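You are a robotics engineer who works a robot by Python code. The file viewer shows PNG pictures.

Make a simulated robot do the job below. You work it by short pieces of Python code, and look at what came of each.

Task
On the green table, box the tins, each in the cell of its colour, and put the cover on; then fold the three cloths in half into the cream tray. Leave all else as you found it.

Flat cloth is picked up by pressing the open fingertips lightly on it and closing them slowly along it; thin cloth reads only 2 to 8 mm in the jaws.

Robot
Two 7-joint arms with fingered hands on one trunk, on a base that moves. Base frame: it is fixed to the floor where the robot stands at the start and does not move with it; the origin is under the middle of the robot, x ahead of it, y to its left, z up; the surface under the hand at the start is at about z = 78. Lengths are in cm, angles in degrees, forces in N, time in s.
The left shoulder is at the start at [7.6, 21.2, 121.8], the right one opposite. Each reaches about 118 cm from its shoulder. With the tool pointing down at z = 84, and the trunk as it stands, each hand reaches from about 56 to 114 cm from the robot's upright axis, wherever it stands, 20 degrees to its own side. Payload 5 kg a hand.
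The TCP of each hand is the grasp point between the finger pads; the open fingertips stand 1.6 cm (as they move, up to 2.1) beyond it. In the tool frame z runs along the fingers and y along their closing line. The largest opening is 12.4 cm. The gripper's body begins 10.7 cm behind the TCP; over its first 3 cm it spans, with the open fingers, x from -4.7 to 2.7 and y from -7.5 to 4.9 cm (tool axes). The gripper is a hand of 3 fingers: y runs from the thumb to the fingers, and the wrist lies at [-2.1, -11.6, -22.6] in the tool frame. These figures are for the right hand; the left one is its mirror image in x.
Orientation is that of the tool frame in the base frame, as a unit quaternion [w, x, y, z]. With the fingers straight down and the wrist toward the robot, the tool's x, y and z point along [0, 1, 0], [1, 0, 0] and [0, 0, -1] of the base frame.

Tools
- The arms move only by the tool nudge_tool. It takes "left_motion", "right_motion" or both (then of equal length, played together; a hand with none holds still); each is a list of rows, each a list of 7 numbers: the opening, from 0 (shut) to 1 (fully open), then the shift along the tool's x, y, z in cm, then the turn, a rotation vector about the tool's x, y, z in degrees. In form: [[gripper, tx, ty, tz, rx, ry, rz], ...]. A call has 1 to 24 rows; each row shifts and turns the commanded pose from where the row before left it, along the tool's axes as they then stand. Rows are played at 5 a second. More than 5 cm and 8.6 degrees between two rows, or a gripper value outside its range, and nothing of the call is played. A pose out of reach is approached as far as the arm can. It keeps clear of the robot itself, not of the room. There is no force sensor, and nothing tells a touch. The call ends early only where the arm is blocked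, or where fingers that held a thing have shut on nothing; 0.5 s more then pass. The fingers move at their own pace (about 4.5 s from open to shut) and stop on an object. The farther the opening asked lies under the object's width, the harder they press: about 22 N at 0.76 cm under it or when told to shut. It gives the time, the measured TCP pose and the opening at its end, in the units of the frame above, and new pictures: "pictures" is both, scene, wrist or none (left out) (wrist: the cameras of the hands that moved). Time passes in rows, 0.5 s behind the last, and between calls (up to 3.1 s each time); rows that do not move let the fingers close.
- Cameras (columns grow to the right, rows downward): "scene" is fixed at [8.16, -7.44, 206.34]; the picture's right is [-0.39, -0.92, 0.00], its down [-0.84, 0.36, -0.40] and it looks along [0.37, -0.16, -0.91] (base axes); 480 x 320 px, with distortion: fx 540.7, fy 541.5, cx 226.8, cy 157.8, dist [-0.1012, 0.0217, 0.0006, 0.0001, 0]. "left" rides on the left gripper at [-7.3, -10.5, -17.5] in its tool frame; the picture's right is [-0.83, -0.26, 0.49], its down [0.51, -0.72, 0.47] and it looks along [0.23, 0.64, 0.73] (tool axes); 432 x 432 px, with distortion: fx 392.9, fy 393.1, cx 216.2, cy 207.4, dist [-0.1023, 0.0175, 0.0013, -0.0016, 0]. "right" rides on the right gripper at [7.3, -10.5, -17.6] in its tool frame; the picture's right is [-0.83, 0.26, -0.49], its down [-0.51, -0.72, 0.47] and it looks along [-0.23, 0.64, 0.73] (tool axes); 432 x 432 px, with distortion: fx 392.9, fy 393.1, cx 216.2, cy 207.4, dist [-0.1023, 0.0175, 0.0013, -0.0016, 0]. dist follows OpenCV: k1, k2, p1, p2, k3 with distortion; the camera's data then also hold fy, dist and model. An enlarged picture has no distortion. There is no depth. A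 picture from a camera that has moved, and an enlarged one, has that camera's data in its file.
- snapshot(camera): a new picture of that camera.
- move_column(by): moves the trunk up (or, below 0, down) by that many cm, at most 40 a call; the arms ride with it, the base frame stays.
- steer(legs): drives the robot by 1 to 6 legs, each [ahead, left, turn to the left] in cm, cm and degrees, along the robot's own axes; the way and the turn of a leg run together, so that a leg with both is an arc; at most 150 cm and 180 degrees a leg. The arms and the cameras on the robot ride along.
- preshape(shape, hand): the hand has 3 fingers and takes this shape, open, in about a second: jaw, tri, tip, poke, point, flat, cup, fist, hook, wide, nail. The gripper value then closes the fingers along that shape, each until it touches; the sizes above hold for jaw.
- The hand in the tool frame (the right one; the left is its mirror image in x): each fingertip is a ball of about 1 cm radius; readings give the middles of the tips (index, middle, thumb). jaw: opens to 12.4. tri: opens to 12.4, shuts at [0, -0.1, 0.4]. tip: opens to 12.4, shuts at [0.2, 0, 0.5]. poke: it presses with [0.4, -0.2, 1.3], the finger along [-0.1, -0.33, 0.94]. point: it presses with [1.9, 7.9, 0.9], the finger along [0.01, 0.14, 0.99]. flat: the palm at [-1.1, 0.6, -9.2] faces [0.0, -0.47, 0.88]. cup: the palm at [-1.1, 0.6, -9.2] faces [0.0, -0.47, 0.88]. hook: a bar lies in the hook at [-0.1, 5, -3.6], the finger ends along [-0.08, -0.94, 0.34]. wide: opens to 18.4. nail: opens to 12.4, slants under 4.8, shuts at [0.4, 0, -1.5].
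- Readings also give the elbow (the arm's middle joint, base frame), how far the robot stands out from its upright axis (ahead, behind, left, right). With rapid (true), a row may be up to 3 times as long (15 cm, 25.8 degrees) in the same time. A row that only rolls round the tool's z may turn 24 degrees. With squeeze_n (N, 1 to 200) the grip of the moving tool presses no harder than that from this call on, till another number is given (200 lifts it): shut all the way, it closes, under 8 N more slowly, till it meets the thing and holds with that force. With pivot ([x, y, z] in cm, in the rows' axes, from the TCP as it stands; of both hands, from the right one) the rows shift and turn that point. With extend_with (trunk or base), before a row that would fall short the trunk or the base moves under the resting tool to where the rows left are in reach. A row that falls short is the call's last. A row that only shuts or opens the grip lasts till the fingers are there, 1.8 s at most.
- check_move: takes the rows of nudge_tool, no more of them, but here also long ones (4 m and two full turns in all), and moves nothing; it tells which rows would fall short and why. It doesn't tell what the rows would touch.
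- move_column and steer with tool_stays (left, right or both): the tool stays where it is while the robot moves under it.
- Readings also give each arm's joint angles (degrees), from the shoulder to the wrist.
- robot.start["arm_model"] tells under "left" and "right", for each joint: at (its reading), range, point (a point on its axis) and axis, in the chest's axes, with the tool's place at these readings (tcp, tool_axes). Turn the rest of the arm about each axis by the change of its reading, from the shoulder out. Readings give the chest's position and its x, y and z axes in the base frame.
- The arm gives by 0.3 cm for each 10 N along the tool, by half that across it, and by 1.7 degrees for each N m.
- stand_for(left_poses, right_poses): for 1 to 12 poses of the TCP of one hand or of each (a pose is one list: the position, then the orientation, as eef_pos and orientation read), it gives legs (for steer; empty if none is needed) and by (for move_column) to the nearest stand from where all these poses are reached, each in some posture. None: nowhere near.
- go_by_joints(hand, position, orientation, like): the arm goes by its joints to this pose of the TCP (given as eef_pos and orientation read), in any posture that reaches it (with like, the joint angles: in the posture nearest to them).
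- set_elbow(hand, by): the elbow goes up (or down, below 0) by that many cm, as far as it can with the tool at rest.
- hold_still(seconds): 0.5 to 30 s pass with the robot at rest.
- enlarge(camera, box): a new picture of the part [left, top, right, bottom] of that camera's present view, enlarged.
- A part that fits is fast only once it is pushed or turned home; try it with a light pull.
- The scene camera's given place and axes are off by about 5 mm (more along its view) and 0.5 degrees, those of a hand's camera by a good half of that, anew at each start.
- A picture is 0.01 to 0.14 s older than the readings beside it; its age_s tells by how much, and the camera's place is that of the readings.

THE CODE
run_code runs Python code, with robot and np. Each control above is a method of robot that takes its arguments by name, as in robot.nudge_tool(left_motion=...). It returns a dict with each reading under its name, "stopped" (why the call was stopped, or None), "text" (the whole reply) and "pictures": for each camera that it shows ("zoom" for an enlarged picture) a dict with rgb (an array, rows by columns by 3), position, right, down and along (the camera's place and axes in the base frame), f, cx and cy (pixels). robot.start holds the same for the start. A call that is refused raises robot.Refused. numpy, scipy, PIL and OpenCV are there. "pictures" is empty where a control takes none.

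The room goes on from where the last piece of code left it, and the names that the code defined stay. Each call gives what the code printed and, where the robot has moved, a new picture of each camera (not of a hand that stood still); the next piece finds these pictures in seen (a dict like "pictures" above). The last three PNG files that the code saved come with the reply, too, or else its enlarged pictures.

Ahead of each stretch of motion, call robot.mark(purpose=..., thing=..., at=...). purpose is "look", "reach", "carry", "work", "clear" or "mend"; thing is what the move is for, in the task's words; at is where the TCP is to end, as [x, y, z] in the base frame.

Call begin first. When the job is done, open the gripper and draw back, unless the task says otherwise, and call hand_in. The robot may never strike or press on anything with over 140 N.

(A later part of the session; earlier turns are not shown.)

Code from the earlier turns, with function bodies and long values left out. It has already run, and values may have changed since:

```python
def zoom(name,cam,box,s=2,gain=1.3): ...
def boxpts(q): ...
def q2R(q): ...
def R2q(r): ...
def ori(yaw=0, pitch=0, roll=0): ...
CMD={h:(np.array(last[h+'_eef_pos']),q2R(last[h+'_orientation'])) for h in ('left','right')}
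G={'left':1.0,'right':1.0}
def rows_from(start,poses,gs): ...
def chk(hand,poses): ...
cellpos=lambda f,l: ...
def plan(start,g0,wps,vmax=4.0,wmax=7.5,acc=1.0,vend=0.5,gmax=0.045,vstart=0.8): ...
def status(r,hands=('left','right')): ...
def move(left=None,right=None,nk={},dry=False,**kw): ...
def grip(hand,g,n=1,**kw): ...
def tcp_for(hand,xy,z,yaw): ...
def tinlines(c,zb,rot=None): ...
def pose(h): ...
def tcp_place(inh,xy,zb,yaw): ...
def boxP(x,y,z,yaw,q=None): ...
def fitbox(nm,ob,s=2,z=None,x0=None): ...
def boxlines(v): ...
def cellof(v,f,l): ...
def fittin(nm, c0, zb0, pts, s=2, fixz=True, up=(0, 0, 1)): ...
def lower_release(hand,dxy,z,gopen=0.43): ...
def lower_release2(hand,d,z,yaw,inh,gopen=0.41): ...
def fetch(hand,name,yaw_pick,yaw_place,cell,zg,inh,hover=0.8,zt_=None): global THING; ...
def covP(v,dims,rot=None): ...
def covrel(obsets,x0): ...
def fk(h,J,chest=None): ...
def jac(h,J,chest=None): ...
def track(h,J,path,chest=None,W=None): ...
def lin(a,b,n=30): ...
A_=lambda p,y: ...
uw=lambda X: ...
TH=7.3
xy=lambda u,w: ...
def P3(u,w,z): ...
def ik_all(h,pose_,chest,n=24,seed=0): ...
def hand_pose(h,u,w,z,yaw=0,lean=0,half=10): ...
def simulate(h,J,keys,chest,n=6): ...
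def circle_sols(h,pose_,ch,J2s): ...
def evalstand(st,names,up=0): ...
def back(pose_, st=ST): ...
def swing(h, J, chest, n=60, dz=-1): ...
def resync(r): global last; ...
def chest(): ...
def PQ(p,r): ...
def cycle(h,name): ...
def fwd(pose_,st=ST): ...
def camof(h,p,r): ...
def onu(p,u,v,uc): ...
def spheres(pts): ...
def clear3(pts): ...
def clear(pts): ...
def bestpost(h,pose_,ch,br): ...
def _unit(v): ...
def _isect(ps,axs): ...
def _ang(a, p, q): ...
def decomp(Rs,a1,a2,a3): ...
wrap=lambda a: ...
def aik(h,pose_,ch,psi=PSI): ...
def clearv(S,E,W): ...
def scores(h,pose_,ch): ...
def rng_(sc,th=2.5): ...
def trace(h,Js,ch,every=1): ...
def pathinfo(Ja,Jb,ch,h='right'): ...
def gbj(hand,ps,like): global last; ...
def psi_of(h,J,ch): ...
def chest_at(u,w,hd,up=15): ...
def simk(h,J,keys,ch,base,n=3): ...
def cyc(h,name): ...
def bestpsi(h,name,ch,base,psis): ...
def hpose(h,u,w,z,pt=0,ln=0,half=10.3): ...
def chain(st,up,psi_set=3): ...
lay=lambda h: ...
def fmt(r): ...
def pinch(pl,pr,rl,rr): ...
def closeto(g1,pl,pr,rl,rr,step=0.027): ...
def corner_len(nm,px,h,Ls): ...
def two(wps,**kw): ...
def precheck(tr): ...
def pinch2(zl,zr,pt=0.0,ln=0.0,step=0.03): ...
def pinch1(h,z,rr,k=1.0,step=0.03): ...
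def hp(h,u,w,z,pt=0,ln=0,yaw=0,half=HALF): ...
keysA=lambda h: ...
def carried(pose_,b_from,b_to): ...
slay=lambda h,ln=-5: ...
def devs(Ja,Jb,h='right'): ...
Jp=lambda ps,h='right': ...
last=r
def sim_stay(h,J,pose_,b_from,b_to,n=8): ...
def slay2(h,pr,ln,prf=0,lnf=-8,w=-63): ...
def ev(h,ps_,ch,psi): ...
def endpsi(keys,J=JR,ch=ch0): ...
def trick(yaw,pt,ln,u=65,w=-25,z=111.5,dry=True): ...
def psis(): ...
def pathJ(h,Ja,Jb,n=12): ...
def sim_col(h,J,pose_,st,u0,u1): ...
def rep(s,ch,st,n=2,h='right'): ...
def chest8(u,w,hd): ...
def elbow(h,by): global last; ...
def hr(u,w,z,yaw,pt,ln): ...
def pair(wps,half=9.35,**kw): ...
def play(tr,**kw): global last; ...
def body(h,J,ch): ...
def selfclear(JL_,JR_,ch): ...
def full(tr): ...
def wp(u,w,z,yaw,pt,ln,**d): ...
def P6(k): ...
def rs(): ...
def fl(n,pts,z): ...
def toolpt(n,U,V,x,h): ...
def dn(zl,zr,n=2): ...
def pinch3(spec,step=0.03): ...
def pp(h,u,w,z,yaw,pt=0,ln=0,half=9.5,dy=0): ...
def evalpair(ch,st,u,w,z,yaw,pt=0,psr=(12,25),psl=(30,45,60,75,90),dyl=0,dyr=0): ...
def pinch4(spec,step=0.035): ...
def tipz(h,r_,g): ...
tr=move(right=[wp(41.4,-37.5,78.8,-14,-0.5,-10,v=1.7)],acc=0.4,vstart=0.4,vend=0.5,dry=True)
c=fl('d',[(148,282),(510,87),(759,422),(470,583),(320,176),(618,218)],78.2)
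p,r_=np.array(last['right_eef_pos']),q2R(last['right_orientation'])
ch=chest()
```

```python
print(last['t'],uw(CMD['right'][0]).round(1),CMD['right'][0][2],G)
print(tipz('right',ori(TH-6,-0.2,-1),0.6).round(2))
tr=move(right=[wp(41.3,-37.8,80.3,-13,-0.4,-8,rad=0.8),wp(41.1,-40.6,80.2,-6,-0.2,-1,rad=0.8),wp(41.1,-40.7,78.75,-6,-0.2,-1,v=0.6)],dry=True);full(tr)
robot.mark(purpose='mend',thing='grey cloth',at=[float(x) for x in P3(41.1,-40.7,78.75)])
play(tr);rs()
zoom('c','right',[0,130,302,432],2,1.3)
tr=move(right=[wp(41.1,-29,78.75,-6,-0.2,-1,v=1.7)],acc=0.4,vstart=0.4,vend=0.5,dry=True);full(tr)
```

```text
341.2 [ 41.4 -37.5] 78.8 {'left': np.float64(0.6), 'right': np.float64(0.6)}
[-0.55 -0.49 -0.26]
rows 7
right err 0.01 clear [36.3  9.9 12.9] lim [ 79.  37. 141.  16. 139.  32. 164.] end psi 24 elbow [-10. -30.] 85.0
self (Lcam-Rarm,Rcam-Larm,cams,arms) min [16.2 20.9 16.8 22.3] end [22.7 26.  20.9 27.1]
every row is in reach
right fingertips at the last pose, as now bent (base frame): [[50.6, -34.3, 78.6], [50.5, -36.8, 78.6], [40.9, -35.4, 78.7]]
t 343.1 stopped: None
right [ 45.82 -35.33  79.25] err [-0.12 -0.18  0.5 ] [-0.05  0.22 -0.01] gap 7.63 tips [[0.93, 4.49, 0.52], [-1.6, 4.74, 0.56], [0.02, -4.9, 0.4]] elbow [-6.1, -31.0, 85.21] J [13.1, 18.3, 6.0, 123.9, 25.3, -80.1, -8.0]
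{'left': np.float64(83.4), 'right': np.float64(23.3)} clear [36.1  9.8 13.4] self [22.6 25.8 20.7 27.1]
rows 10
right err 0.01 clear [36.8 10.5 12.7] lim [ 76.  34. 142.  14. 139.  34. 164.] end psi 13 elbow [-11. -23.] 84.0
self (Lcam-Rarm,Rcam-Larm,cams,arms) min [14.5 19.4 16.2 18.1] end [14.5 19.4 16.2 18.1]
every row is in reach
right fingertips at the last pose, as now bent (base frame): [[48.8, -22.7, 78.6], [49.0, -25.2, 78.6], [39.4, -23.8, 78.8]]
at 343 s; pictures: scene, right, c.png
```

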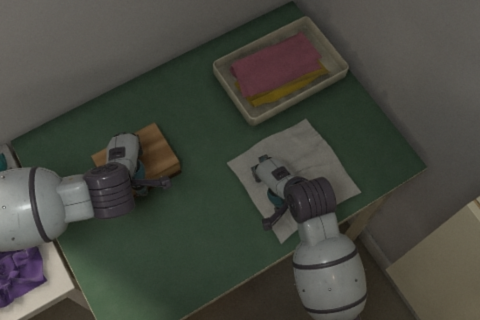

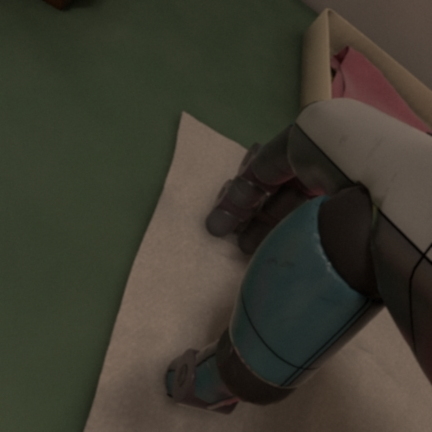

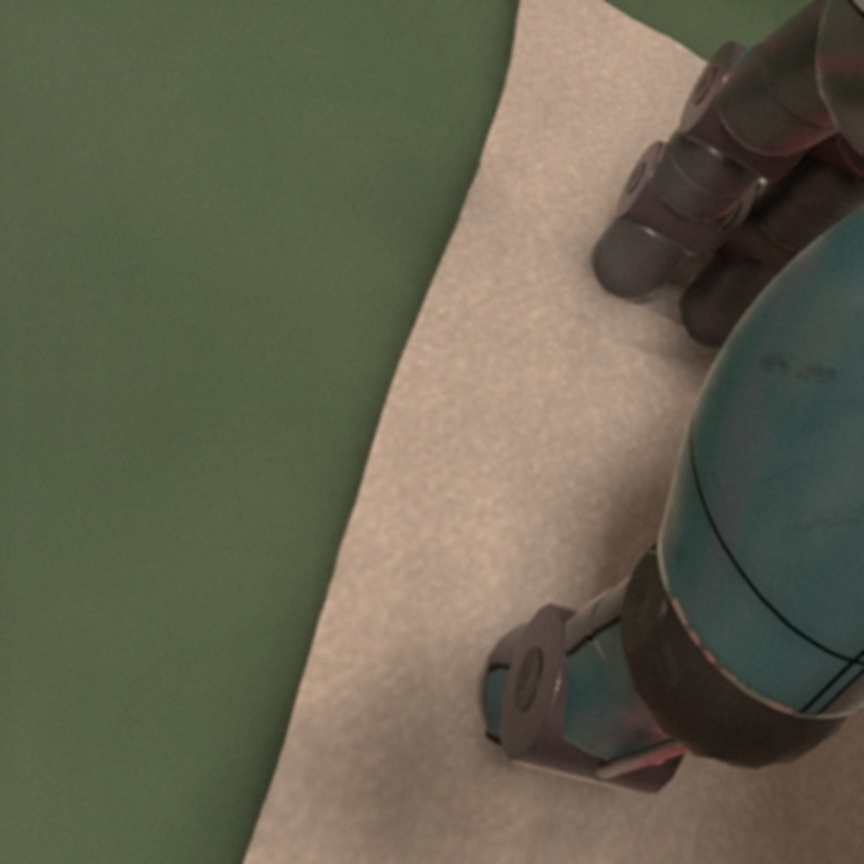

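```python
robot.mark(purpose='work',thing='grey cloth',at=[float(x) for x in P3(41.1,-28.7,78.68)])
tr=move(right=[wp(41.1,-40.5,78.68,-6,0.7,-1,rad=0),wp(41.1,-28.7,78.68,-6,0.7,-1,v=1.7)],acc=0.4,vstart=0.3,vend=0.5);rs()
zoom('d','scene',[180,115,360,265],2,1.3)
zoom('c','right',[0,130,302,432],2,1.3)
```

```text
rows 10
t 345.4 stopped: None
right [ 44.22 -23.53  79.29] err [-0.19 -0.28  0.61] [-0.15  0.55  0.16] gap 7.48 tips [[0.89, 4.77, 0.49], [-1.53, 4.68, 0.57], [0.13, -4.83, 0.33]] elbow [-7.81, -25.09, 83.91] J [9.7, 12.4, -4.9, 131.1, 12.4, -81.3, -1.4]
{'left': np.float64(83.4), 'right': np.float64(14.6)} clear [48.  19.5 13.2] self [14.4 19.3 16.  18. ]
at 345 s; pictures: scene, right, d.png, c.png
```

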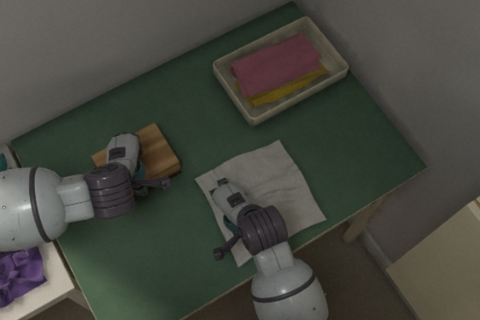

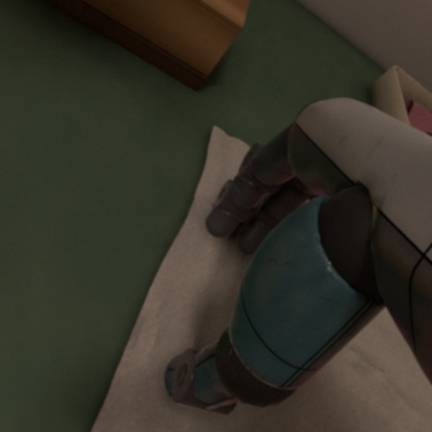

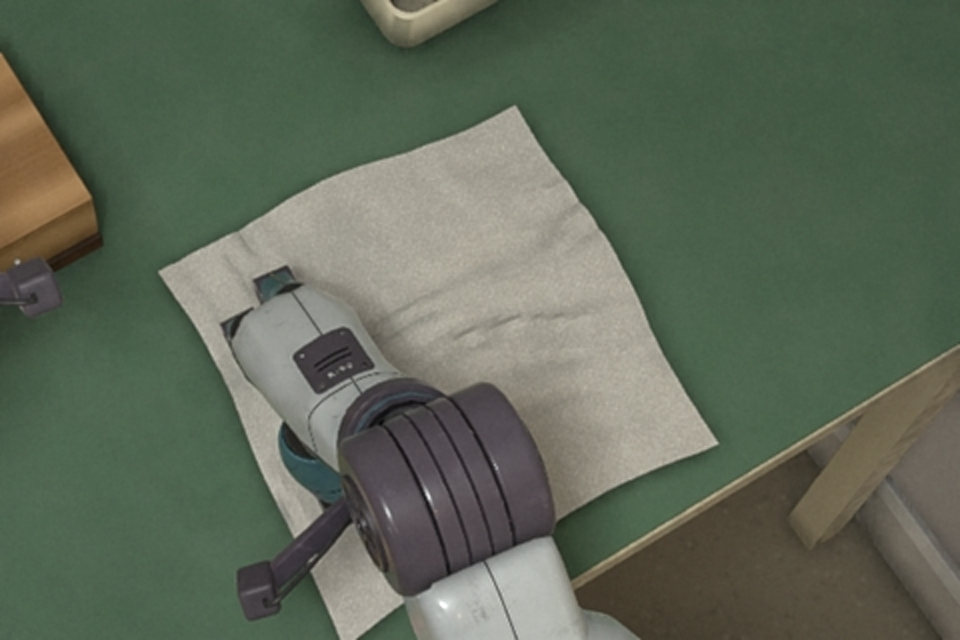

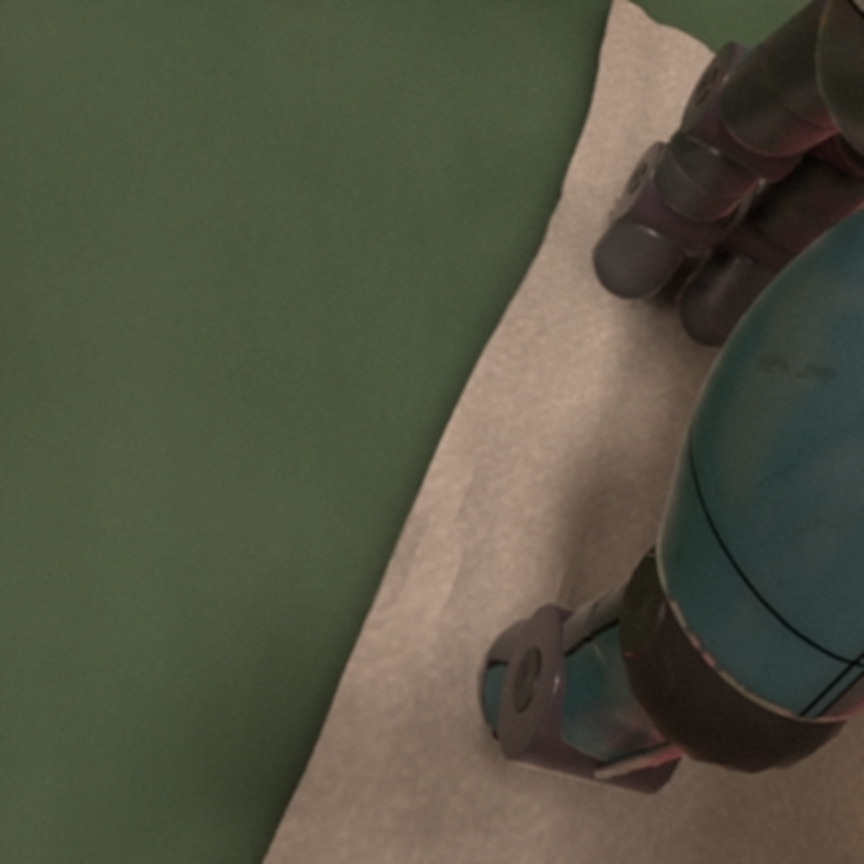

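```python
zoom('d','scene',[180,125,360,280],2,1.3)
```

```text
at 345 s; pictures: d.png
```

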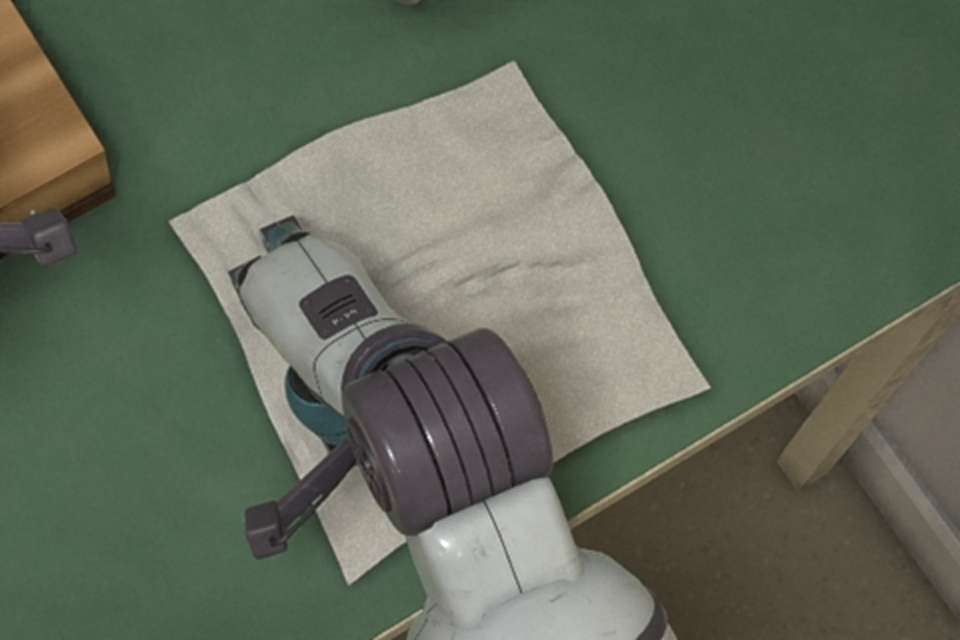

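```python
C=np.array(fl('d',[(169,221),(514,61),(710,387),(349,584)],78.2));print(C)
print('mid edges',fl('d',[(262,400),(622,225)],78.2),'far',fl('d',[(215,198),(470,83),(340,128)],78.2),'near',fl('d',[(390,552),(660,407),(560,458)],78.2))
ml=(C[0]+C[3])/2;mr=(C[1]+C[2])/2;print(ml,mr,'yaw',np.degrees(np.arctan2(mr[0]-ml[0],ml[1]-mr[1])),np.linalg.norm(C-np.roll(C,1,0),axis=1))
print('left edge by hand cam',fl('c',[(613,0),(545,240),(420,490),(265,860)],77.9))
```

```text
[[ 55.3 -26.9]
 [ 53.8 -51.4]
 [ 29.5 -49.9]
 [ 30.2 -25. ]]
mid edges [(42.3, -26.2), (40.9, -51.1)] far [(55.2, -30.1), (53.9, -48.1), (55.4, -39.3)] near [(30.6, -28.1), (30.0, -46.6), (30.3, -39.7)]
[ 42.75 -25.95] [ 41.65 -50.65] yaw -2.549949012960185 [25.17 24.55 24.35 24.91]
left edge by hand cam [(53.9, -26.6), (45.4, -26.6), (38.8, -25.6), (32.6, -25.0)]
at 345 s; pictures: none, as the robot has not moved
```

```python
tr=move(left=[wp(48,-22,90,-9,2,-3,g=0.62,rad=5),wp(42.4,-29.2,83.5,-2.5,0.9,1,rad=2),wp(42.35,-29.3,80.4,-2.5,0.9,1,v=1)],
        right=[wp(41.1,-29.2,81.5,-6,0.7,-1,rad=1.5),wp(40.7,-47.6,82,-2.5,0.7,-1,g=0.62,rad=2),wp(40.6,-48.3,79.6,-2.5,0.7,-1,v=1)],dry=True);full(tr)
o=track('right',last['right_joint angles'],tr['right'][0],chest());c=np.array([clear3(x[1]) for x in o])
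print(c[:,1].round(1),[round(float(psi_of('right',x[0],chest()))) for x in o])
```

```text
rows 12
left err 0.02 clear [50.5 27.6 18.4] lim [ 79.  31.  49.  18. 133.   6.  57.] end psi 72 elbow [52. 12.] 106.0
right err 0.01 clear [28.   2.8 13.3] lim [ 76.  35. 136.  12. 128.  32. 157.] end psi 30 elbow [-10. -35.] 87.0
self (Lcam-Rarm,Rcam-Larm,cams,arms) min [ 4.2  5.2 -1.1 10.1] end [ 5.6  6.1 -0.6 10.9]
every row is in reach

[19.6 19.  16.9 14.2 11.2  8.4  6.2  4.5  3.6  3.1  2.9  2.8] [14, 15, 17, 20, 23, 26, 27, 29, 29, 30, 30, 30]
at 345 s; pictures: scene
```

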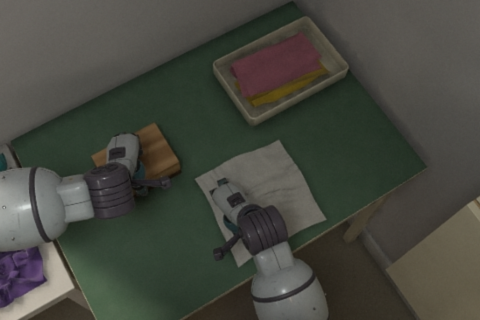

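```python
tr=move(left=[wp(48,-21,90,-9,2,-3,g=0.62,rad=5),wp(42.5,-28.4,83.5,-2.5,0.9,0,rad=2),wp(42.35,-29.2,80.4,-2.5,0.9,1,v=1)],
        right=[wp(41.1,-29.2,81.5,-6,0.7,-1,rad=1.5),wp(40.7,-47.8,82,-3,0.7,-1,g=0.62,rad=2),wp(40.6,-48.2,79.6,-3,0.7,-0.5,v=1)],dry=True);full(tr)
o=track('right',last['right_joint angles'],tr['right'][0],chest());c=np.array([clear3(x[1]) for x in o])
if c[:,1].min()>=2.5:
    robot.mark(purpose='reach',thing='grey cloth',at=[float(x) for x in P3(40.6,-48.2,79.6)])
    play(tr);rs()
    zoom('d','scene',[180,125,360,280],2,1.3)
    zoom('b','left',[130,130,432,432],2,1.3)
    zoom('c','right',[0,130,302,432],2,1.3)
```

```text
rows 12
left err 0.02 clear [50.6 27.6 18.4] lim [ 79.  31.  49.  18. 133.   6.  57.] end psi 72 elbow [52. 12.] 106.0
right err 0.01 clear [28.   2.9 13.3] lim [ 76.  35. 136.  12. 128.  32. 158.] end psi 30 elbow [-10. -35.] 87.0
self (Lcam-Rarm,Rcam-Larm,cams,arms) min [ 4.7  5.8 -0.6 10.7] end [ 5.7  6.2 -0.6 11. ]
every row is in reach

t 348.3 stopped: None
left [ 45.42 -23.62  80.7 ] err [-0.3  -0.04  0.3 ] [-0.15  0.12  0.14] gap 7.48 tips [[-0.87, 4.75, 0.51], [1.56, 4.81, 0.49], [-0.01, -4.78, 0.3]] elbow [50.01, 18.08, 106.4] J [80.9, 7.4, -98.4, 107.7, 25.3, -107.6, 115.9]
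right [ 46.28 -42.83  79.99] err [-0.12 -0.18  0.39] [0.22 0.16 0.08] gap 7.68 tips [[0.89, 4.77, 0.49], [-1.51, 4.74, 0.46], [-0.03, -4.85, 0.32]] elbow [-5.9, -36.39, 87.2] J [14.8, 24.6, 11.5, 118.0, 37.0, -77.7, -14.2]
{'left': np.float64(72.9), 'right': np.float64(30.0)} clear [27.7  2.5 14.6] self [ 5.9  6.3 -0.4 11.2]
at 348 s; pictures: scene, right, left, d.png, b.png, c.png
```

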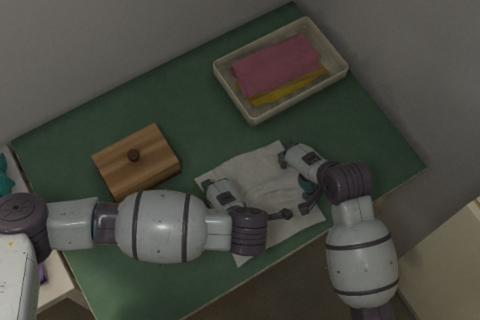

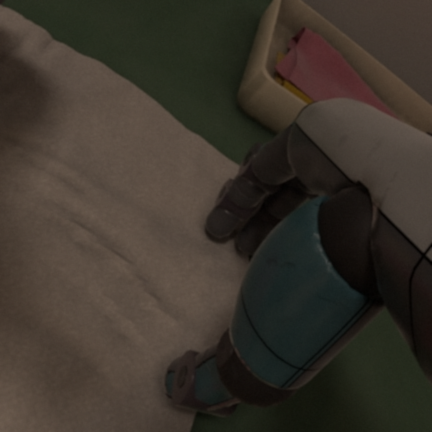

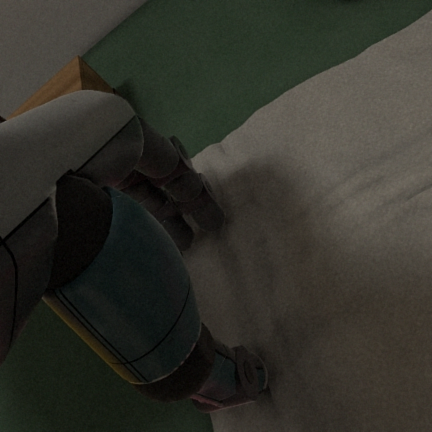

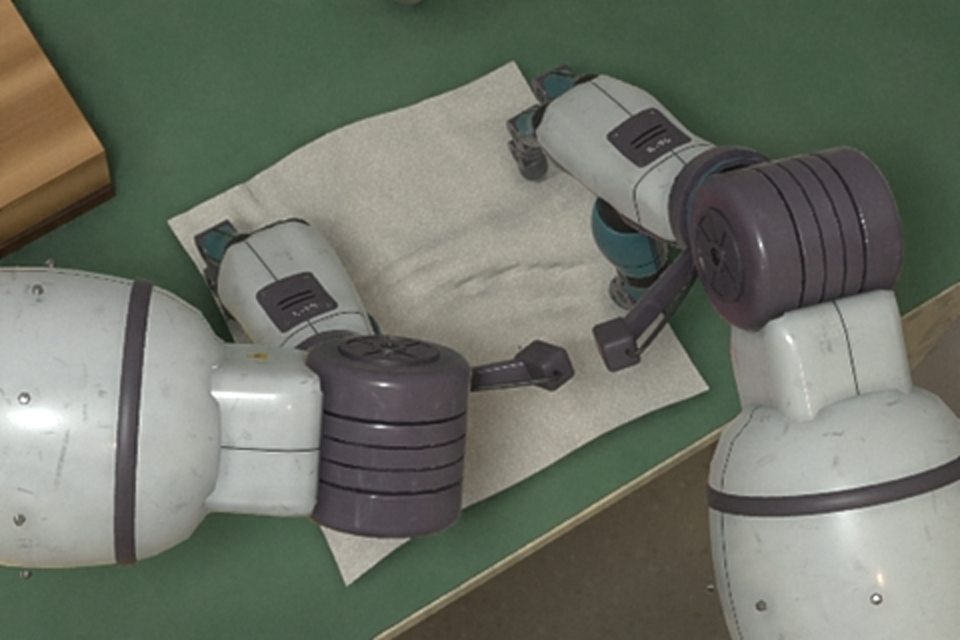

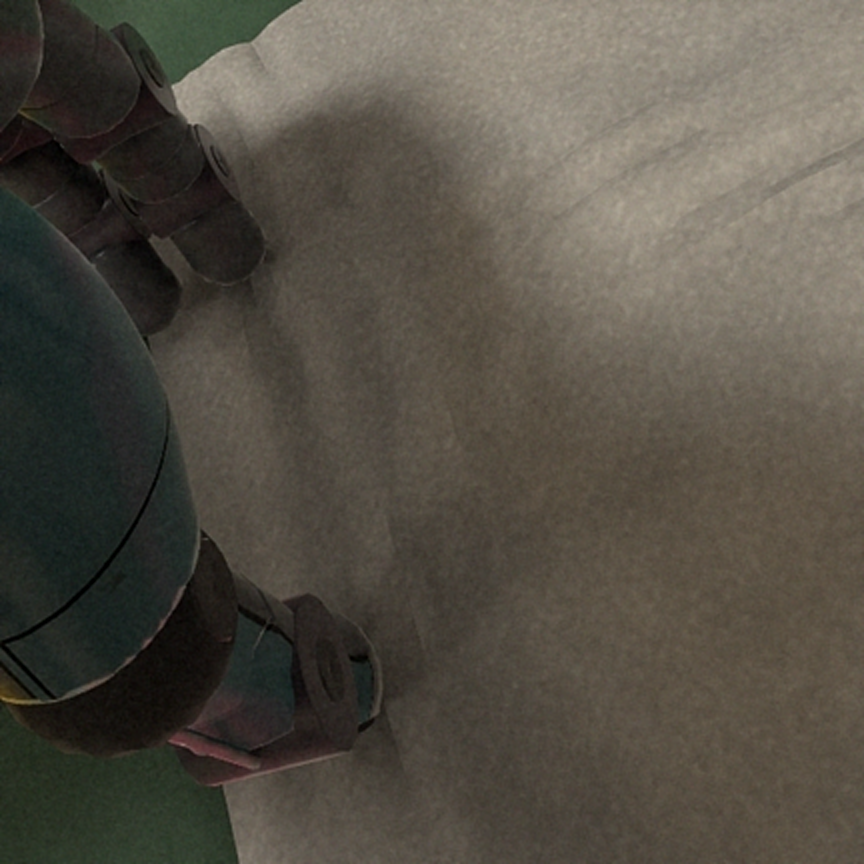

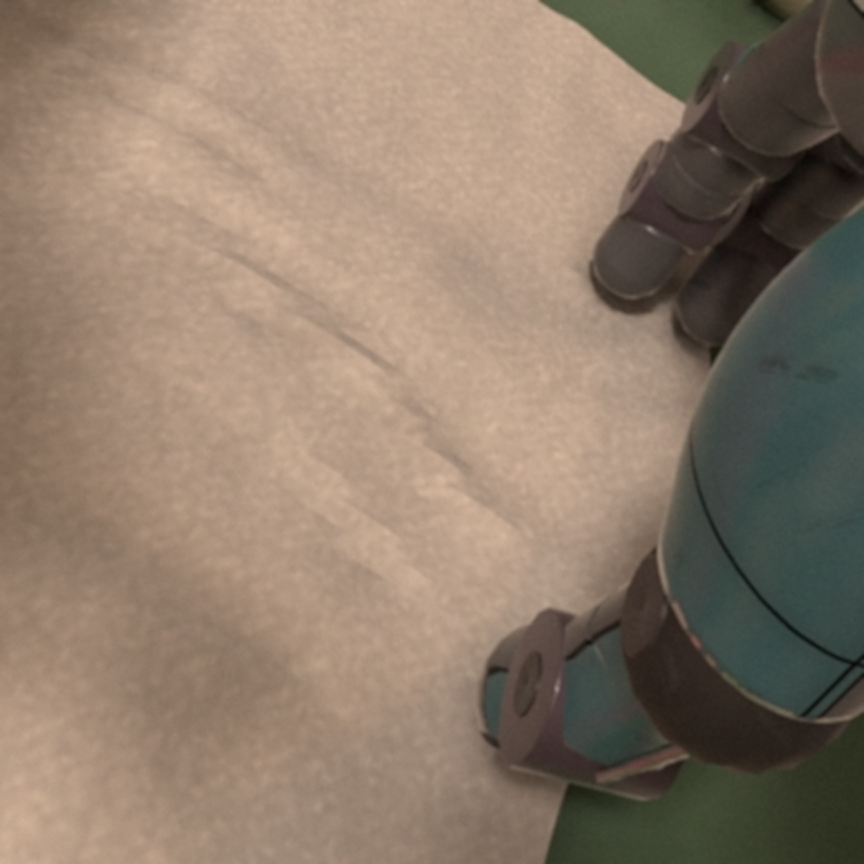

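```python
def tipsuw(h):
    p,r_=np.array(last[h+'_eef_pos']),q2R(last[h+'_orientation'])
    return [(*uw(p+r_.apply(t)).round(1).tolist(),round(float((p+r_.apply(t))[2]),2)) for t in last[h+'_fingertips']]
print('R edge',fl('c',[(565,790),(545,860),(714,355)],77.9),'far',fl('c',[(545,3),(680,102)],77.9),tipsuw('right'))
print('L edge',fl('b',[(222,790),(240,860),(150,345)],78.6),'far',fl('b',[(178,85),(298,2)],78.6),tipsuw('left'))
ch=chest()
for ps_ in (30,24,18,12):
    e=ev('right',CMD['right'],ch,ps_);print(ps_,e[1].round(1),fk('right',e[2],ch)[0][3].round(1))
keys=[CMD['right'],(P3(43.6,-48,79),ori(TH-3,.7,-.5)),(P3(44.5,-47.8,86),ori(TH-3,2,-.5)),(P3(49.2,-47.4,95.3),ori(TH-4,6,0)),(P3(68.2,-56.6,97.8),ori(TH-15,0,0)),(P3(64.5,-72.5,94.5),ori(TH-25,-4,2))]
path=[];[path.extend(lin(a,b,5)) for a,b in zip(keys[:-1],keys[1:])]
o=track('right',last['right_joint angles'],path,ch);print([round(float(clear3(x[1])[1]),1) for x in o],[round(float(psi_of('right',x[0],ch))) for x in o])
```

```text
R edge [(34.5, -49.7), (33.4, -49.6), (44.8, -51.0)] far [(52.8, -43.7), (52.2, -48.4)] [(45.3, -47.7, 79.54), (45.1, -50.1, 79.58), (35.6, -48.1, 79.62)]
L edge [(36.8, -25.8), (35.6, -25.8), (46.9, -27.0)] far [(54.6, -30.2), (54.5, -34.5)] [(46.8, -30.3, 80.24), (46.9, -27.8, 80.3), (37.3, -29.0, 80.34)]
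30 [28.   2.8 14.3] [ -6.  -36.2  87.1]
24 [28.   4.  13.5] [ -4.5 -32.9  85.6]
18 [28.   5.3 12.8] [ -2.7 -29.6  84.4]
12 [28.   6.6 12.1] [ -0.7 -26.4  83.6]
[3.0, 3.3, 3.5, 3.8, 4.1, 4.1, 4.2, 4.0, 3.8, 3.7, 3.6, 3.7, 3.9, 4.1, 4.5, 4.3, 3.4, 2.9, 3.4, 5.0, 4.0, 3.1, 2.3, 1.6, 1.0] [29, 29, 29, 28, 28, 28, 28, 27, 27, 27, 26, 26, 25, 24, 24, 23, 22, 21, 20, 19, 19, 19, 19, 19, 19]
at 348 s; pictures: none, as the robot has not moved
```

```python
robot.mark(purpose='reach',thing='grey cloth',at=[float(x) for x in P3(40.65,-47.6,78.75)])
elbow('right',-3.2)
tr=move(left=[wp(42.4,-28.9,80.2,-4.5,0.9,1,rad=0.2),wp(42.4,-28.9,79.55,-4.5,0.9,1,v=0.4)],right=[wp(40.7,-47.6,79.5,-4.5,0.7,-0.3,rad=0.2),wp(40.7,-47.6,78.75,-4.5,0.7,-0.3,v=0.4)],dry=True,vstart=0.4,vend=0.3);full(tr)
play(tr);rs()
print(tipsuw('left'),tipsuw('right'))
zoom('b','left',[130,130,432,432],2,1.3)
zoom('c','right',[0,130,302,432],2,1.3)
```

```text
t 349.3 stopped: None
right [ 46.3  -42.83  79.98] err [0. 0. 0.] [0. 0. 0.] gap 7.68 tips [[0.89, 4.77, 0.49], [-1.51, 4.74, 0.46], [-0.03, -4.85, 0.32]] elbow [-1.52, -27.91, 83.9] J [18.3, 12.3, 19.2, 118.0, 31.5, -85.4, -25.8]
{'left': np.float64(72.9), 'right': np.float64(14.6)} clear [27.7  5.8 12.7]
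rows 4
left err 0.01 clear [51. 28. 18.] lim [ 89.  31.  47.  36. 139.   9.  57.] end psi 74 elbow [52. 12.] 106.0
right err 0.01 clear [28.4  6.5 11.8] lim [ 83.  34. 128.  26. 134.  30. 147.] end psi 13 elbow [ -5. -26.] 84.0
self (Lcam-Rarm,Rcam-Larm,cams,arms) min [ 4.5  5.8 -0.8  8.2] end [ 4.5  5.9 -0.8  8.2]
every row is in reach

t 350.6 stopped: None
left [ 45.41 -23.29  79.93] err [-0.32 -0.01  0.38] [-0.14  0.14  0.27] gap 7.48 tips [[-0.87, 4.75, 0.51], [1.56, 4.81, 0.49], [0.07, -4.85, 0.24]] elbow [50.01, 18.69, 106.42] J [80.8, 8.1, -99.3, 107.9, 24.6, -105.7, 114.8]
right [ 46.43 -41.98  79.2 ] err [0.01 0.06 0.45] [-0.3   0.62 -0.05] gap 7.68 tips [[0.89, 4.77, 0.49], [-1.51, 4.74, 0.46], [-0.02, -4.99, 0.25]] elbow [-2.81, -29.09, 84.3] J [16.9, 14.3, 16.1, 118.1, 30.2, -82.8, -21.1]
{'left': np.float64(73.5), 'right': np.float64(17.6)} clear [29.   6.2 12.5] self [ 4.5  5.5 -1.   8.6]
[(46.8, -30.1, 79.47), (47.0, -27.7, 79.53), (37.3, -28.4, 79.63)] [(45.5, -47.0, 78.71), (45.3, -49.4, 78.76), (35.7, -47.2, 78.94)]
at 351 s; pictures: scene, right, left, b.png, c.png
```

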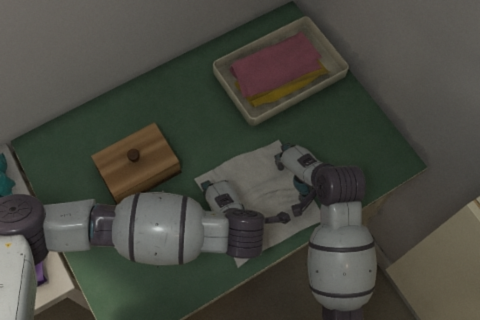

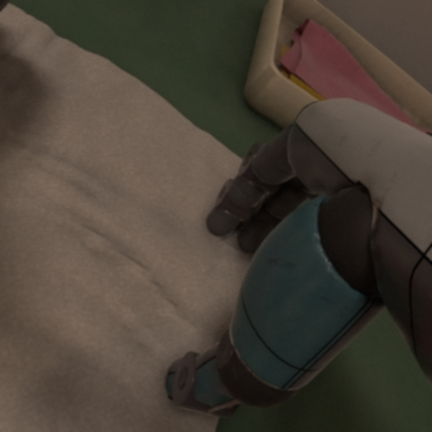

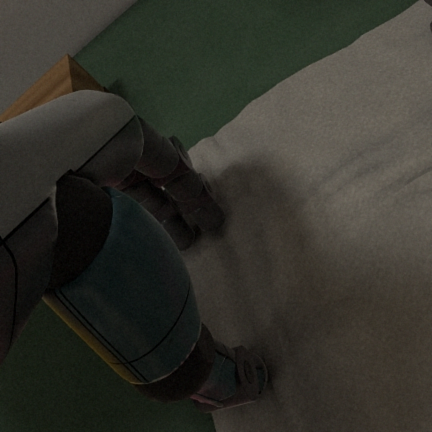

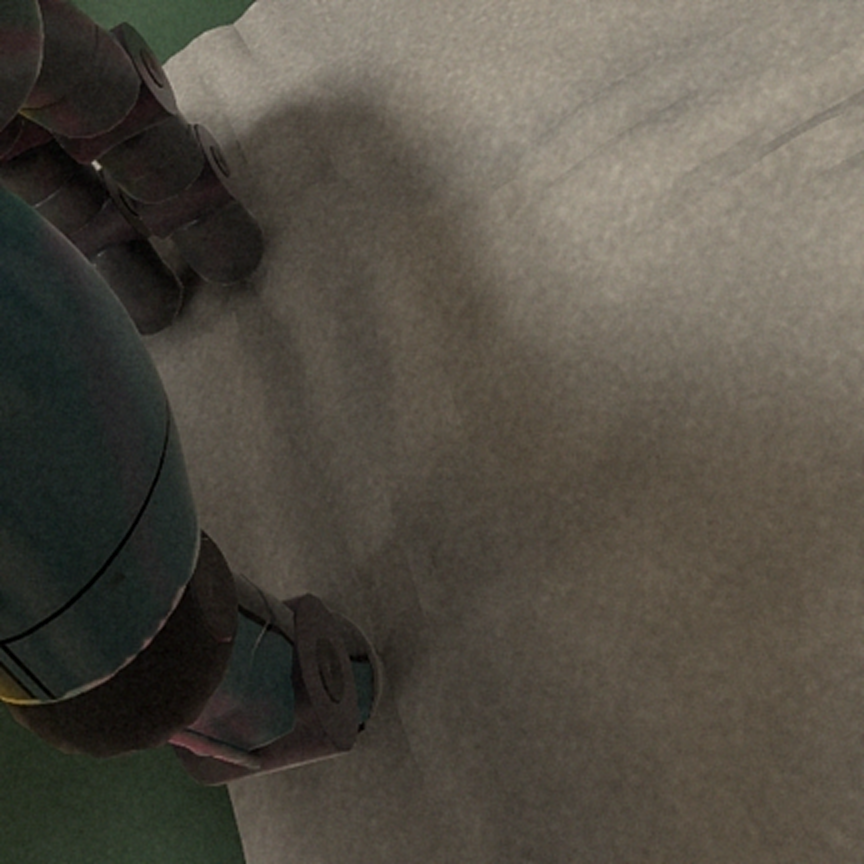

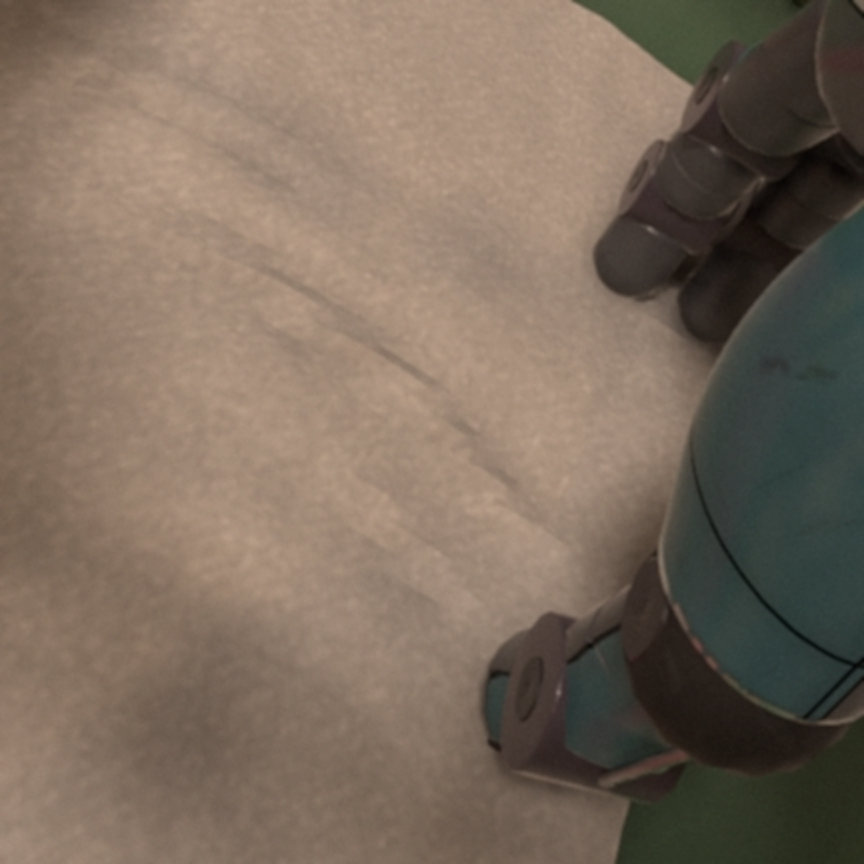

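```python
robot.mark(purpose='work',thing='grey cloth',at=[float(x) for x in P3(43.7,-47.8,79.0)])
pinch4({'left':(0.8,-0.05,-0.4),'right':(0.8,0.22,0)},step=0.025);rs()
print(tipsuw('left'),tipsuw('right'))
zoom('d','scene',[180,125,360,280],2,1.3)
zoom('b','left',[130,130,432,432],2,1.3)
zoom('c','right',[0,130,302,432],2,1.3)
```

```text
t 355.5 stopped: None
left [ 48.4  -23.18  79.94] err [-0.28 -0.05  0.44] [0.12 0.15 0.27] gap 1.04 tips [[-0.67, 1.26, 0.44], [1.58, 1.11, 0.17], [-0.19, -0.69, 0.05]] elbow [50.59, 19.6, 107.2] J [81.9, 9.4, -98.3, 105.9, 25.6, -102.8, 112.5]
right [ 49.31 -41.86  79.19] err [-0.06  0.04  0.22] [-0.05  0.22 -0.04] gap 0.99 tips [[0.94, 1.26, 0.32], [-1.66, 1.29, 0.41], [0.23, -0.57, 0.09]] elbow [-0.3, -29.49, 84.41] J [20.0, 14.2, 14.2, 115.2, 29.2, -82.2, -20.6]
{'left': np.float64(74.9), 'right': np.float64(16.3)} clear [28.7  6.9 11.4] self [ 4.7  5.6 -1.   9.1]
[(46.3, -29.9, 79.49), (46.3, -27.6, 79.81), (44.4, -29.3, 79.88)] [(44.9, -47.0, 78.88), (44.7, -49.5, 78.8), (43.0, -47.5, 79.09)]
at 356 s; pictures: scene, right, left, d.png, b.png, c.png
```

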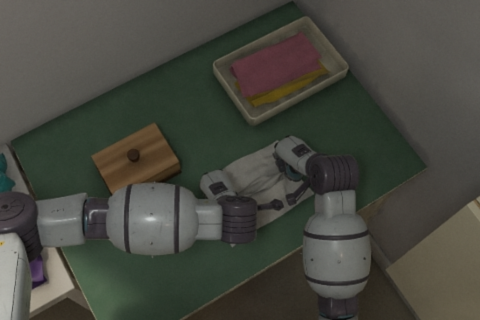

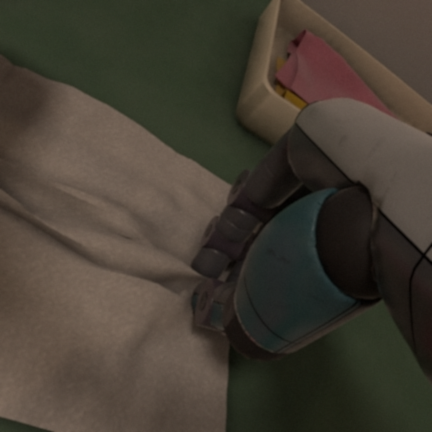

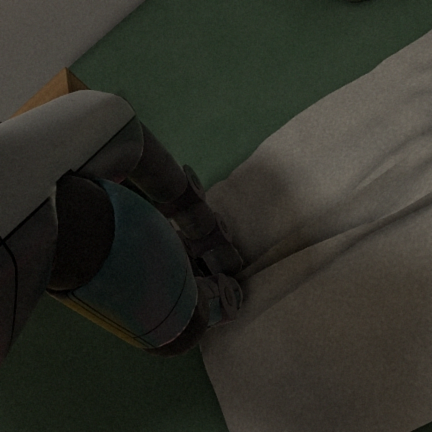

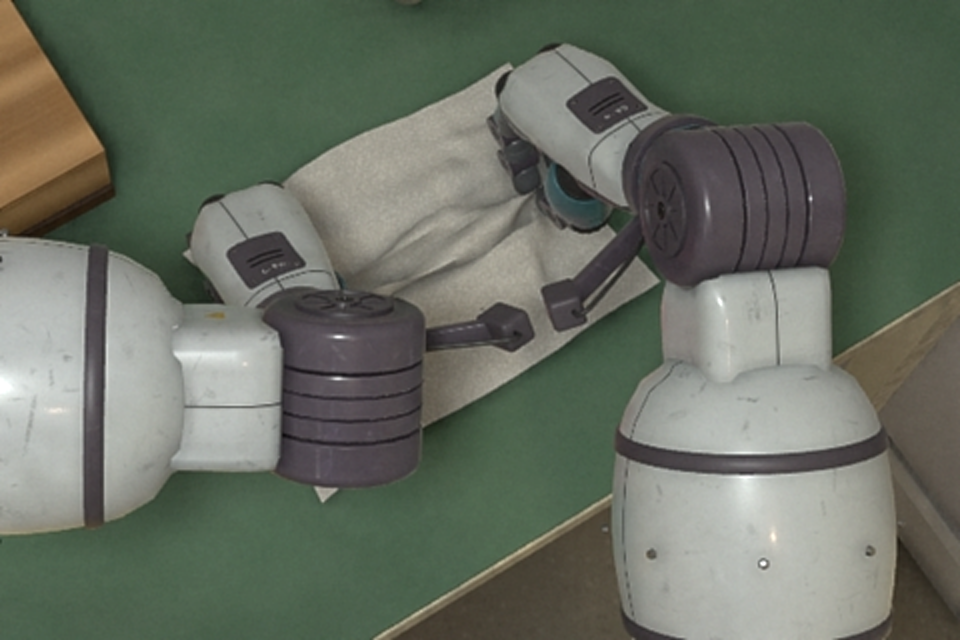

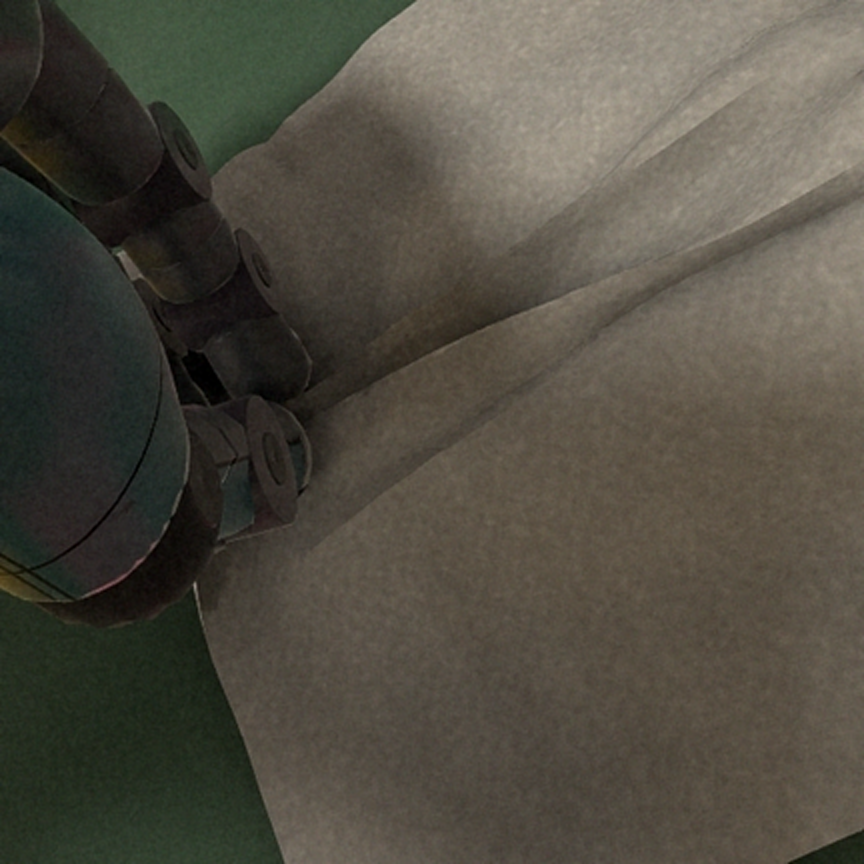

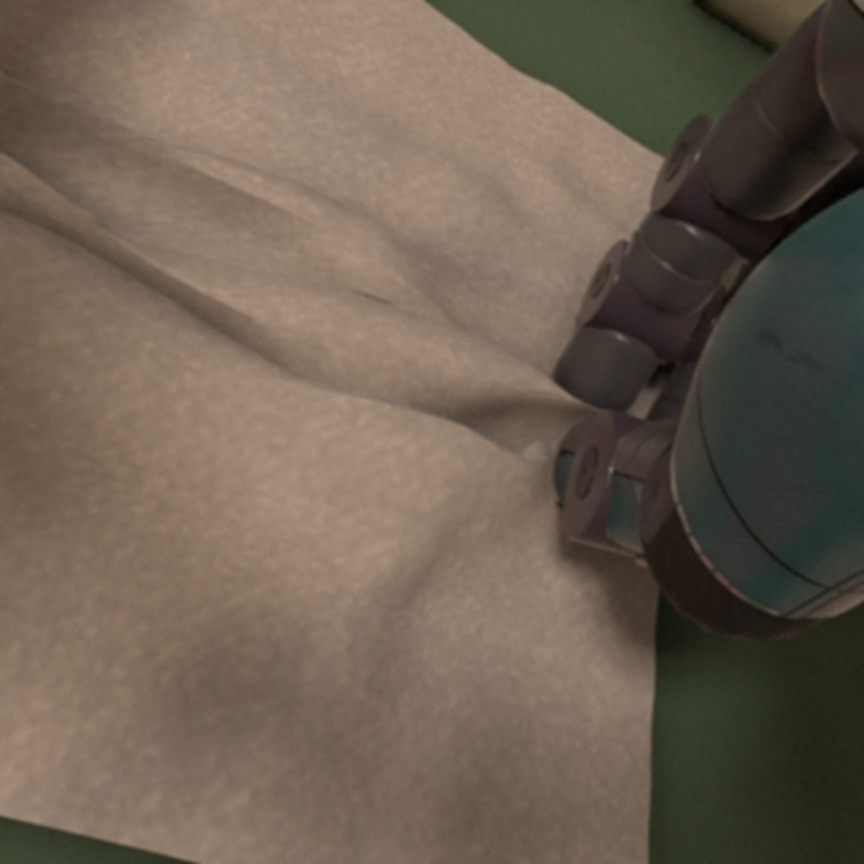

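```python
print('scene NR,NL,FR,FL?',fl('d',[(658,281),(324,502),(510,64),(184,256),(430,422),(380,125),(290,178)],78.2))
print('R cam far',fl('c',[(430,3),(660,155)],77.9),'near',fl('c',[(0,817),(200,860)],77.9),'edge',fl('c',[(658,600),(648,860)],77.9))
print('L cam far',fl('b',[(215,175),(410,3)],78.6),'near',fl('b',[(780,860),(860,832)],78.6),'edge',fl('b',[(198,590),(286,860)],78.6))
tr=move(left=[wp(45.5,-29.0,84,-4.5,1.5,1,v=1.2)],right=[wp(43.8,-47.8,83.3,-4.5,1,-0.3,v=1.2)],dry=True,vstart=0.4,acc=0.4);full(tr)
```

```text
scene NR,NL,FR,FL? [(36.7, -51.0), (35.1, -26.2), (53.8, -51.1), (52.8, -26.6), (36.1, -34.2), (54.3, -41.6), (54.0, -34.9)]
R cam far [(52.9, -40.7), (52.2, -47.5)] near [(34.8, -40.3), (35.0, -43.1)] edge [(41.3, -49.7), (36.8, -50.4)]
L cam far [(52.8, -30.7), (53.7, -37.1)] near [(35.2, -34.0), (35.1, -35.1)] edge [(43.3, -26.7), (38.2, -26.7)]
rows 5
left err 0.01 clear [51.  29.9 18.8] lim [ 86.  33.  49.  35. 137.   9.  60.] end psi 75 elbow [54. 13.] 109.0
right err 0.02 clear [28.6  6.7 11.6] lim [ 86.  37. 132.  26. 134.  28. 151.] end psi 16 elbow [ -3. -31.] 85.0
self (Lcam-Rarm,Rcam-Larm,cams,arms) min [ 5.1  5.9 -0.8  9.3] end [ 5.1  5.9 -0.7  9.7]
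every row is in reach
at 356 s; pictures: scene
```

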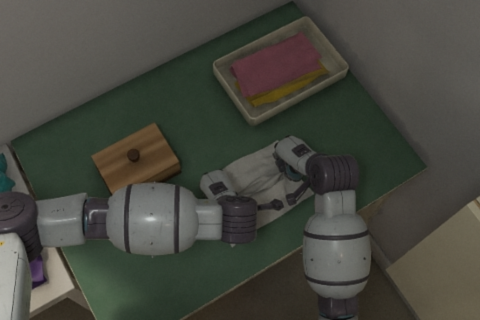

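```python
print(uw(CMD['left'][0]),CMD['left'][0][2])
robot.mark(purpose='mend',thing='grey cloth',at=[float(x) for x in P3(44.0,-29.0,79.45)])
tr=move(left=[wp(45.2,-29.1,79.9,-4.5,0.5,1,g=0.1,rad=0.3),wp(44.0,-29.0,80.3,-4.5,0.7,1,g=0.31,rad=0.2),wp(44.0,-29.0,80.3,-4.5,0.8,1,g=0.31)],gmax=0.045,dry=True)
play(tr);print(tipsuw('left'))
zoom('d','scene',[180,125,360,280],2,1.3)
zoom('b','left',[130,130,432,432],2,1.6)
```

```text
[ 45.35 -29.13] 79.5
rows 10
t 358.5 stopped: None
left [ 47.07 -23.19  80.65] err [-0.26 -0.02  0.35] [0.1  0.45 0.28] gap 3.77 tips [[-0.86, 2.76, 0.47], [1.69, 2.89, 0.48], [0.09, -2.92, 0.29]] elbow [50.4, 19.3, 106.99] J [81.5, 9.0, -98.0, 107.3, 25.6, -104.7, 113.0]
[(46.4, -30.0, 80.18), (46.8, -27.5, 80.22), (40.8, -28.7, 80.34)]
at 359 s; pictures: scene, right, left, d.png, b.png
```

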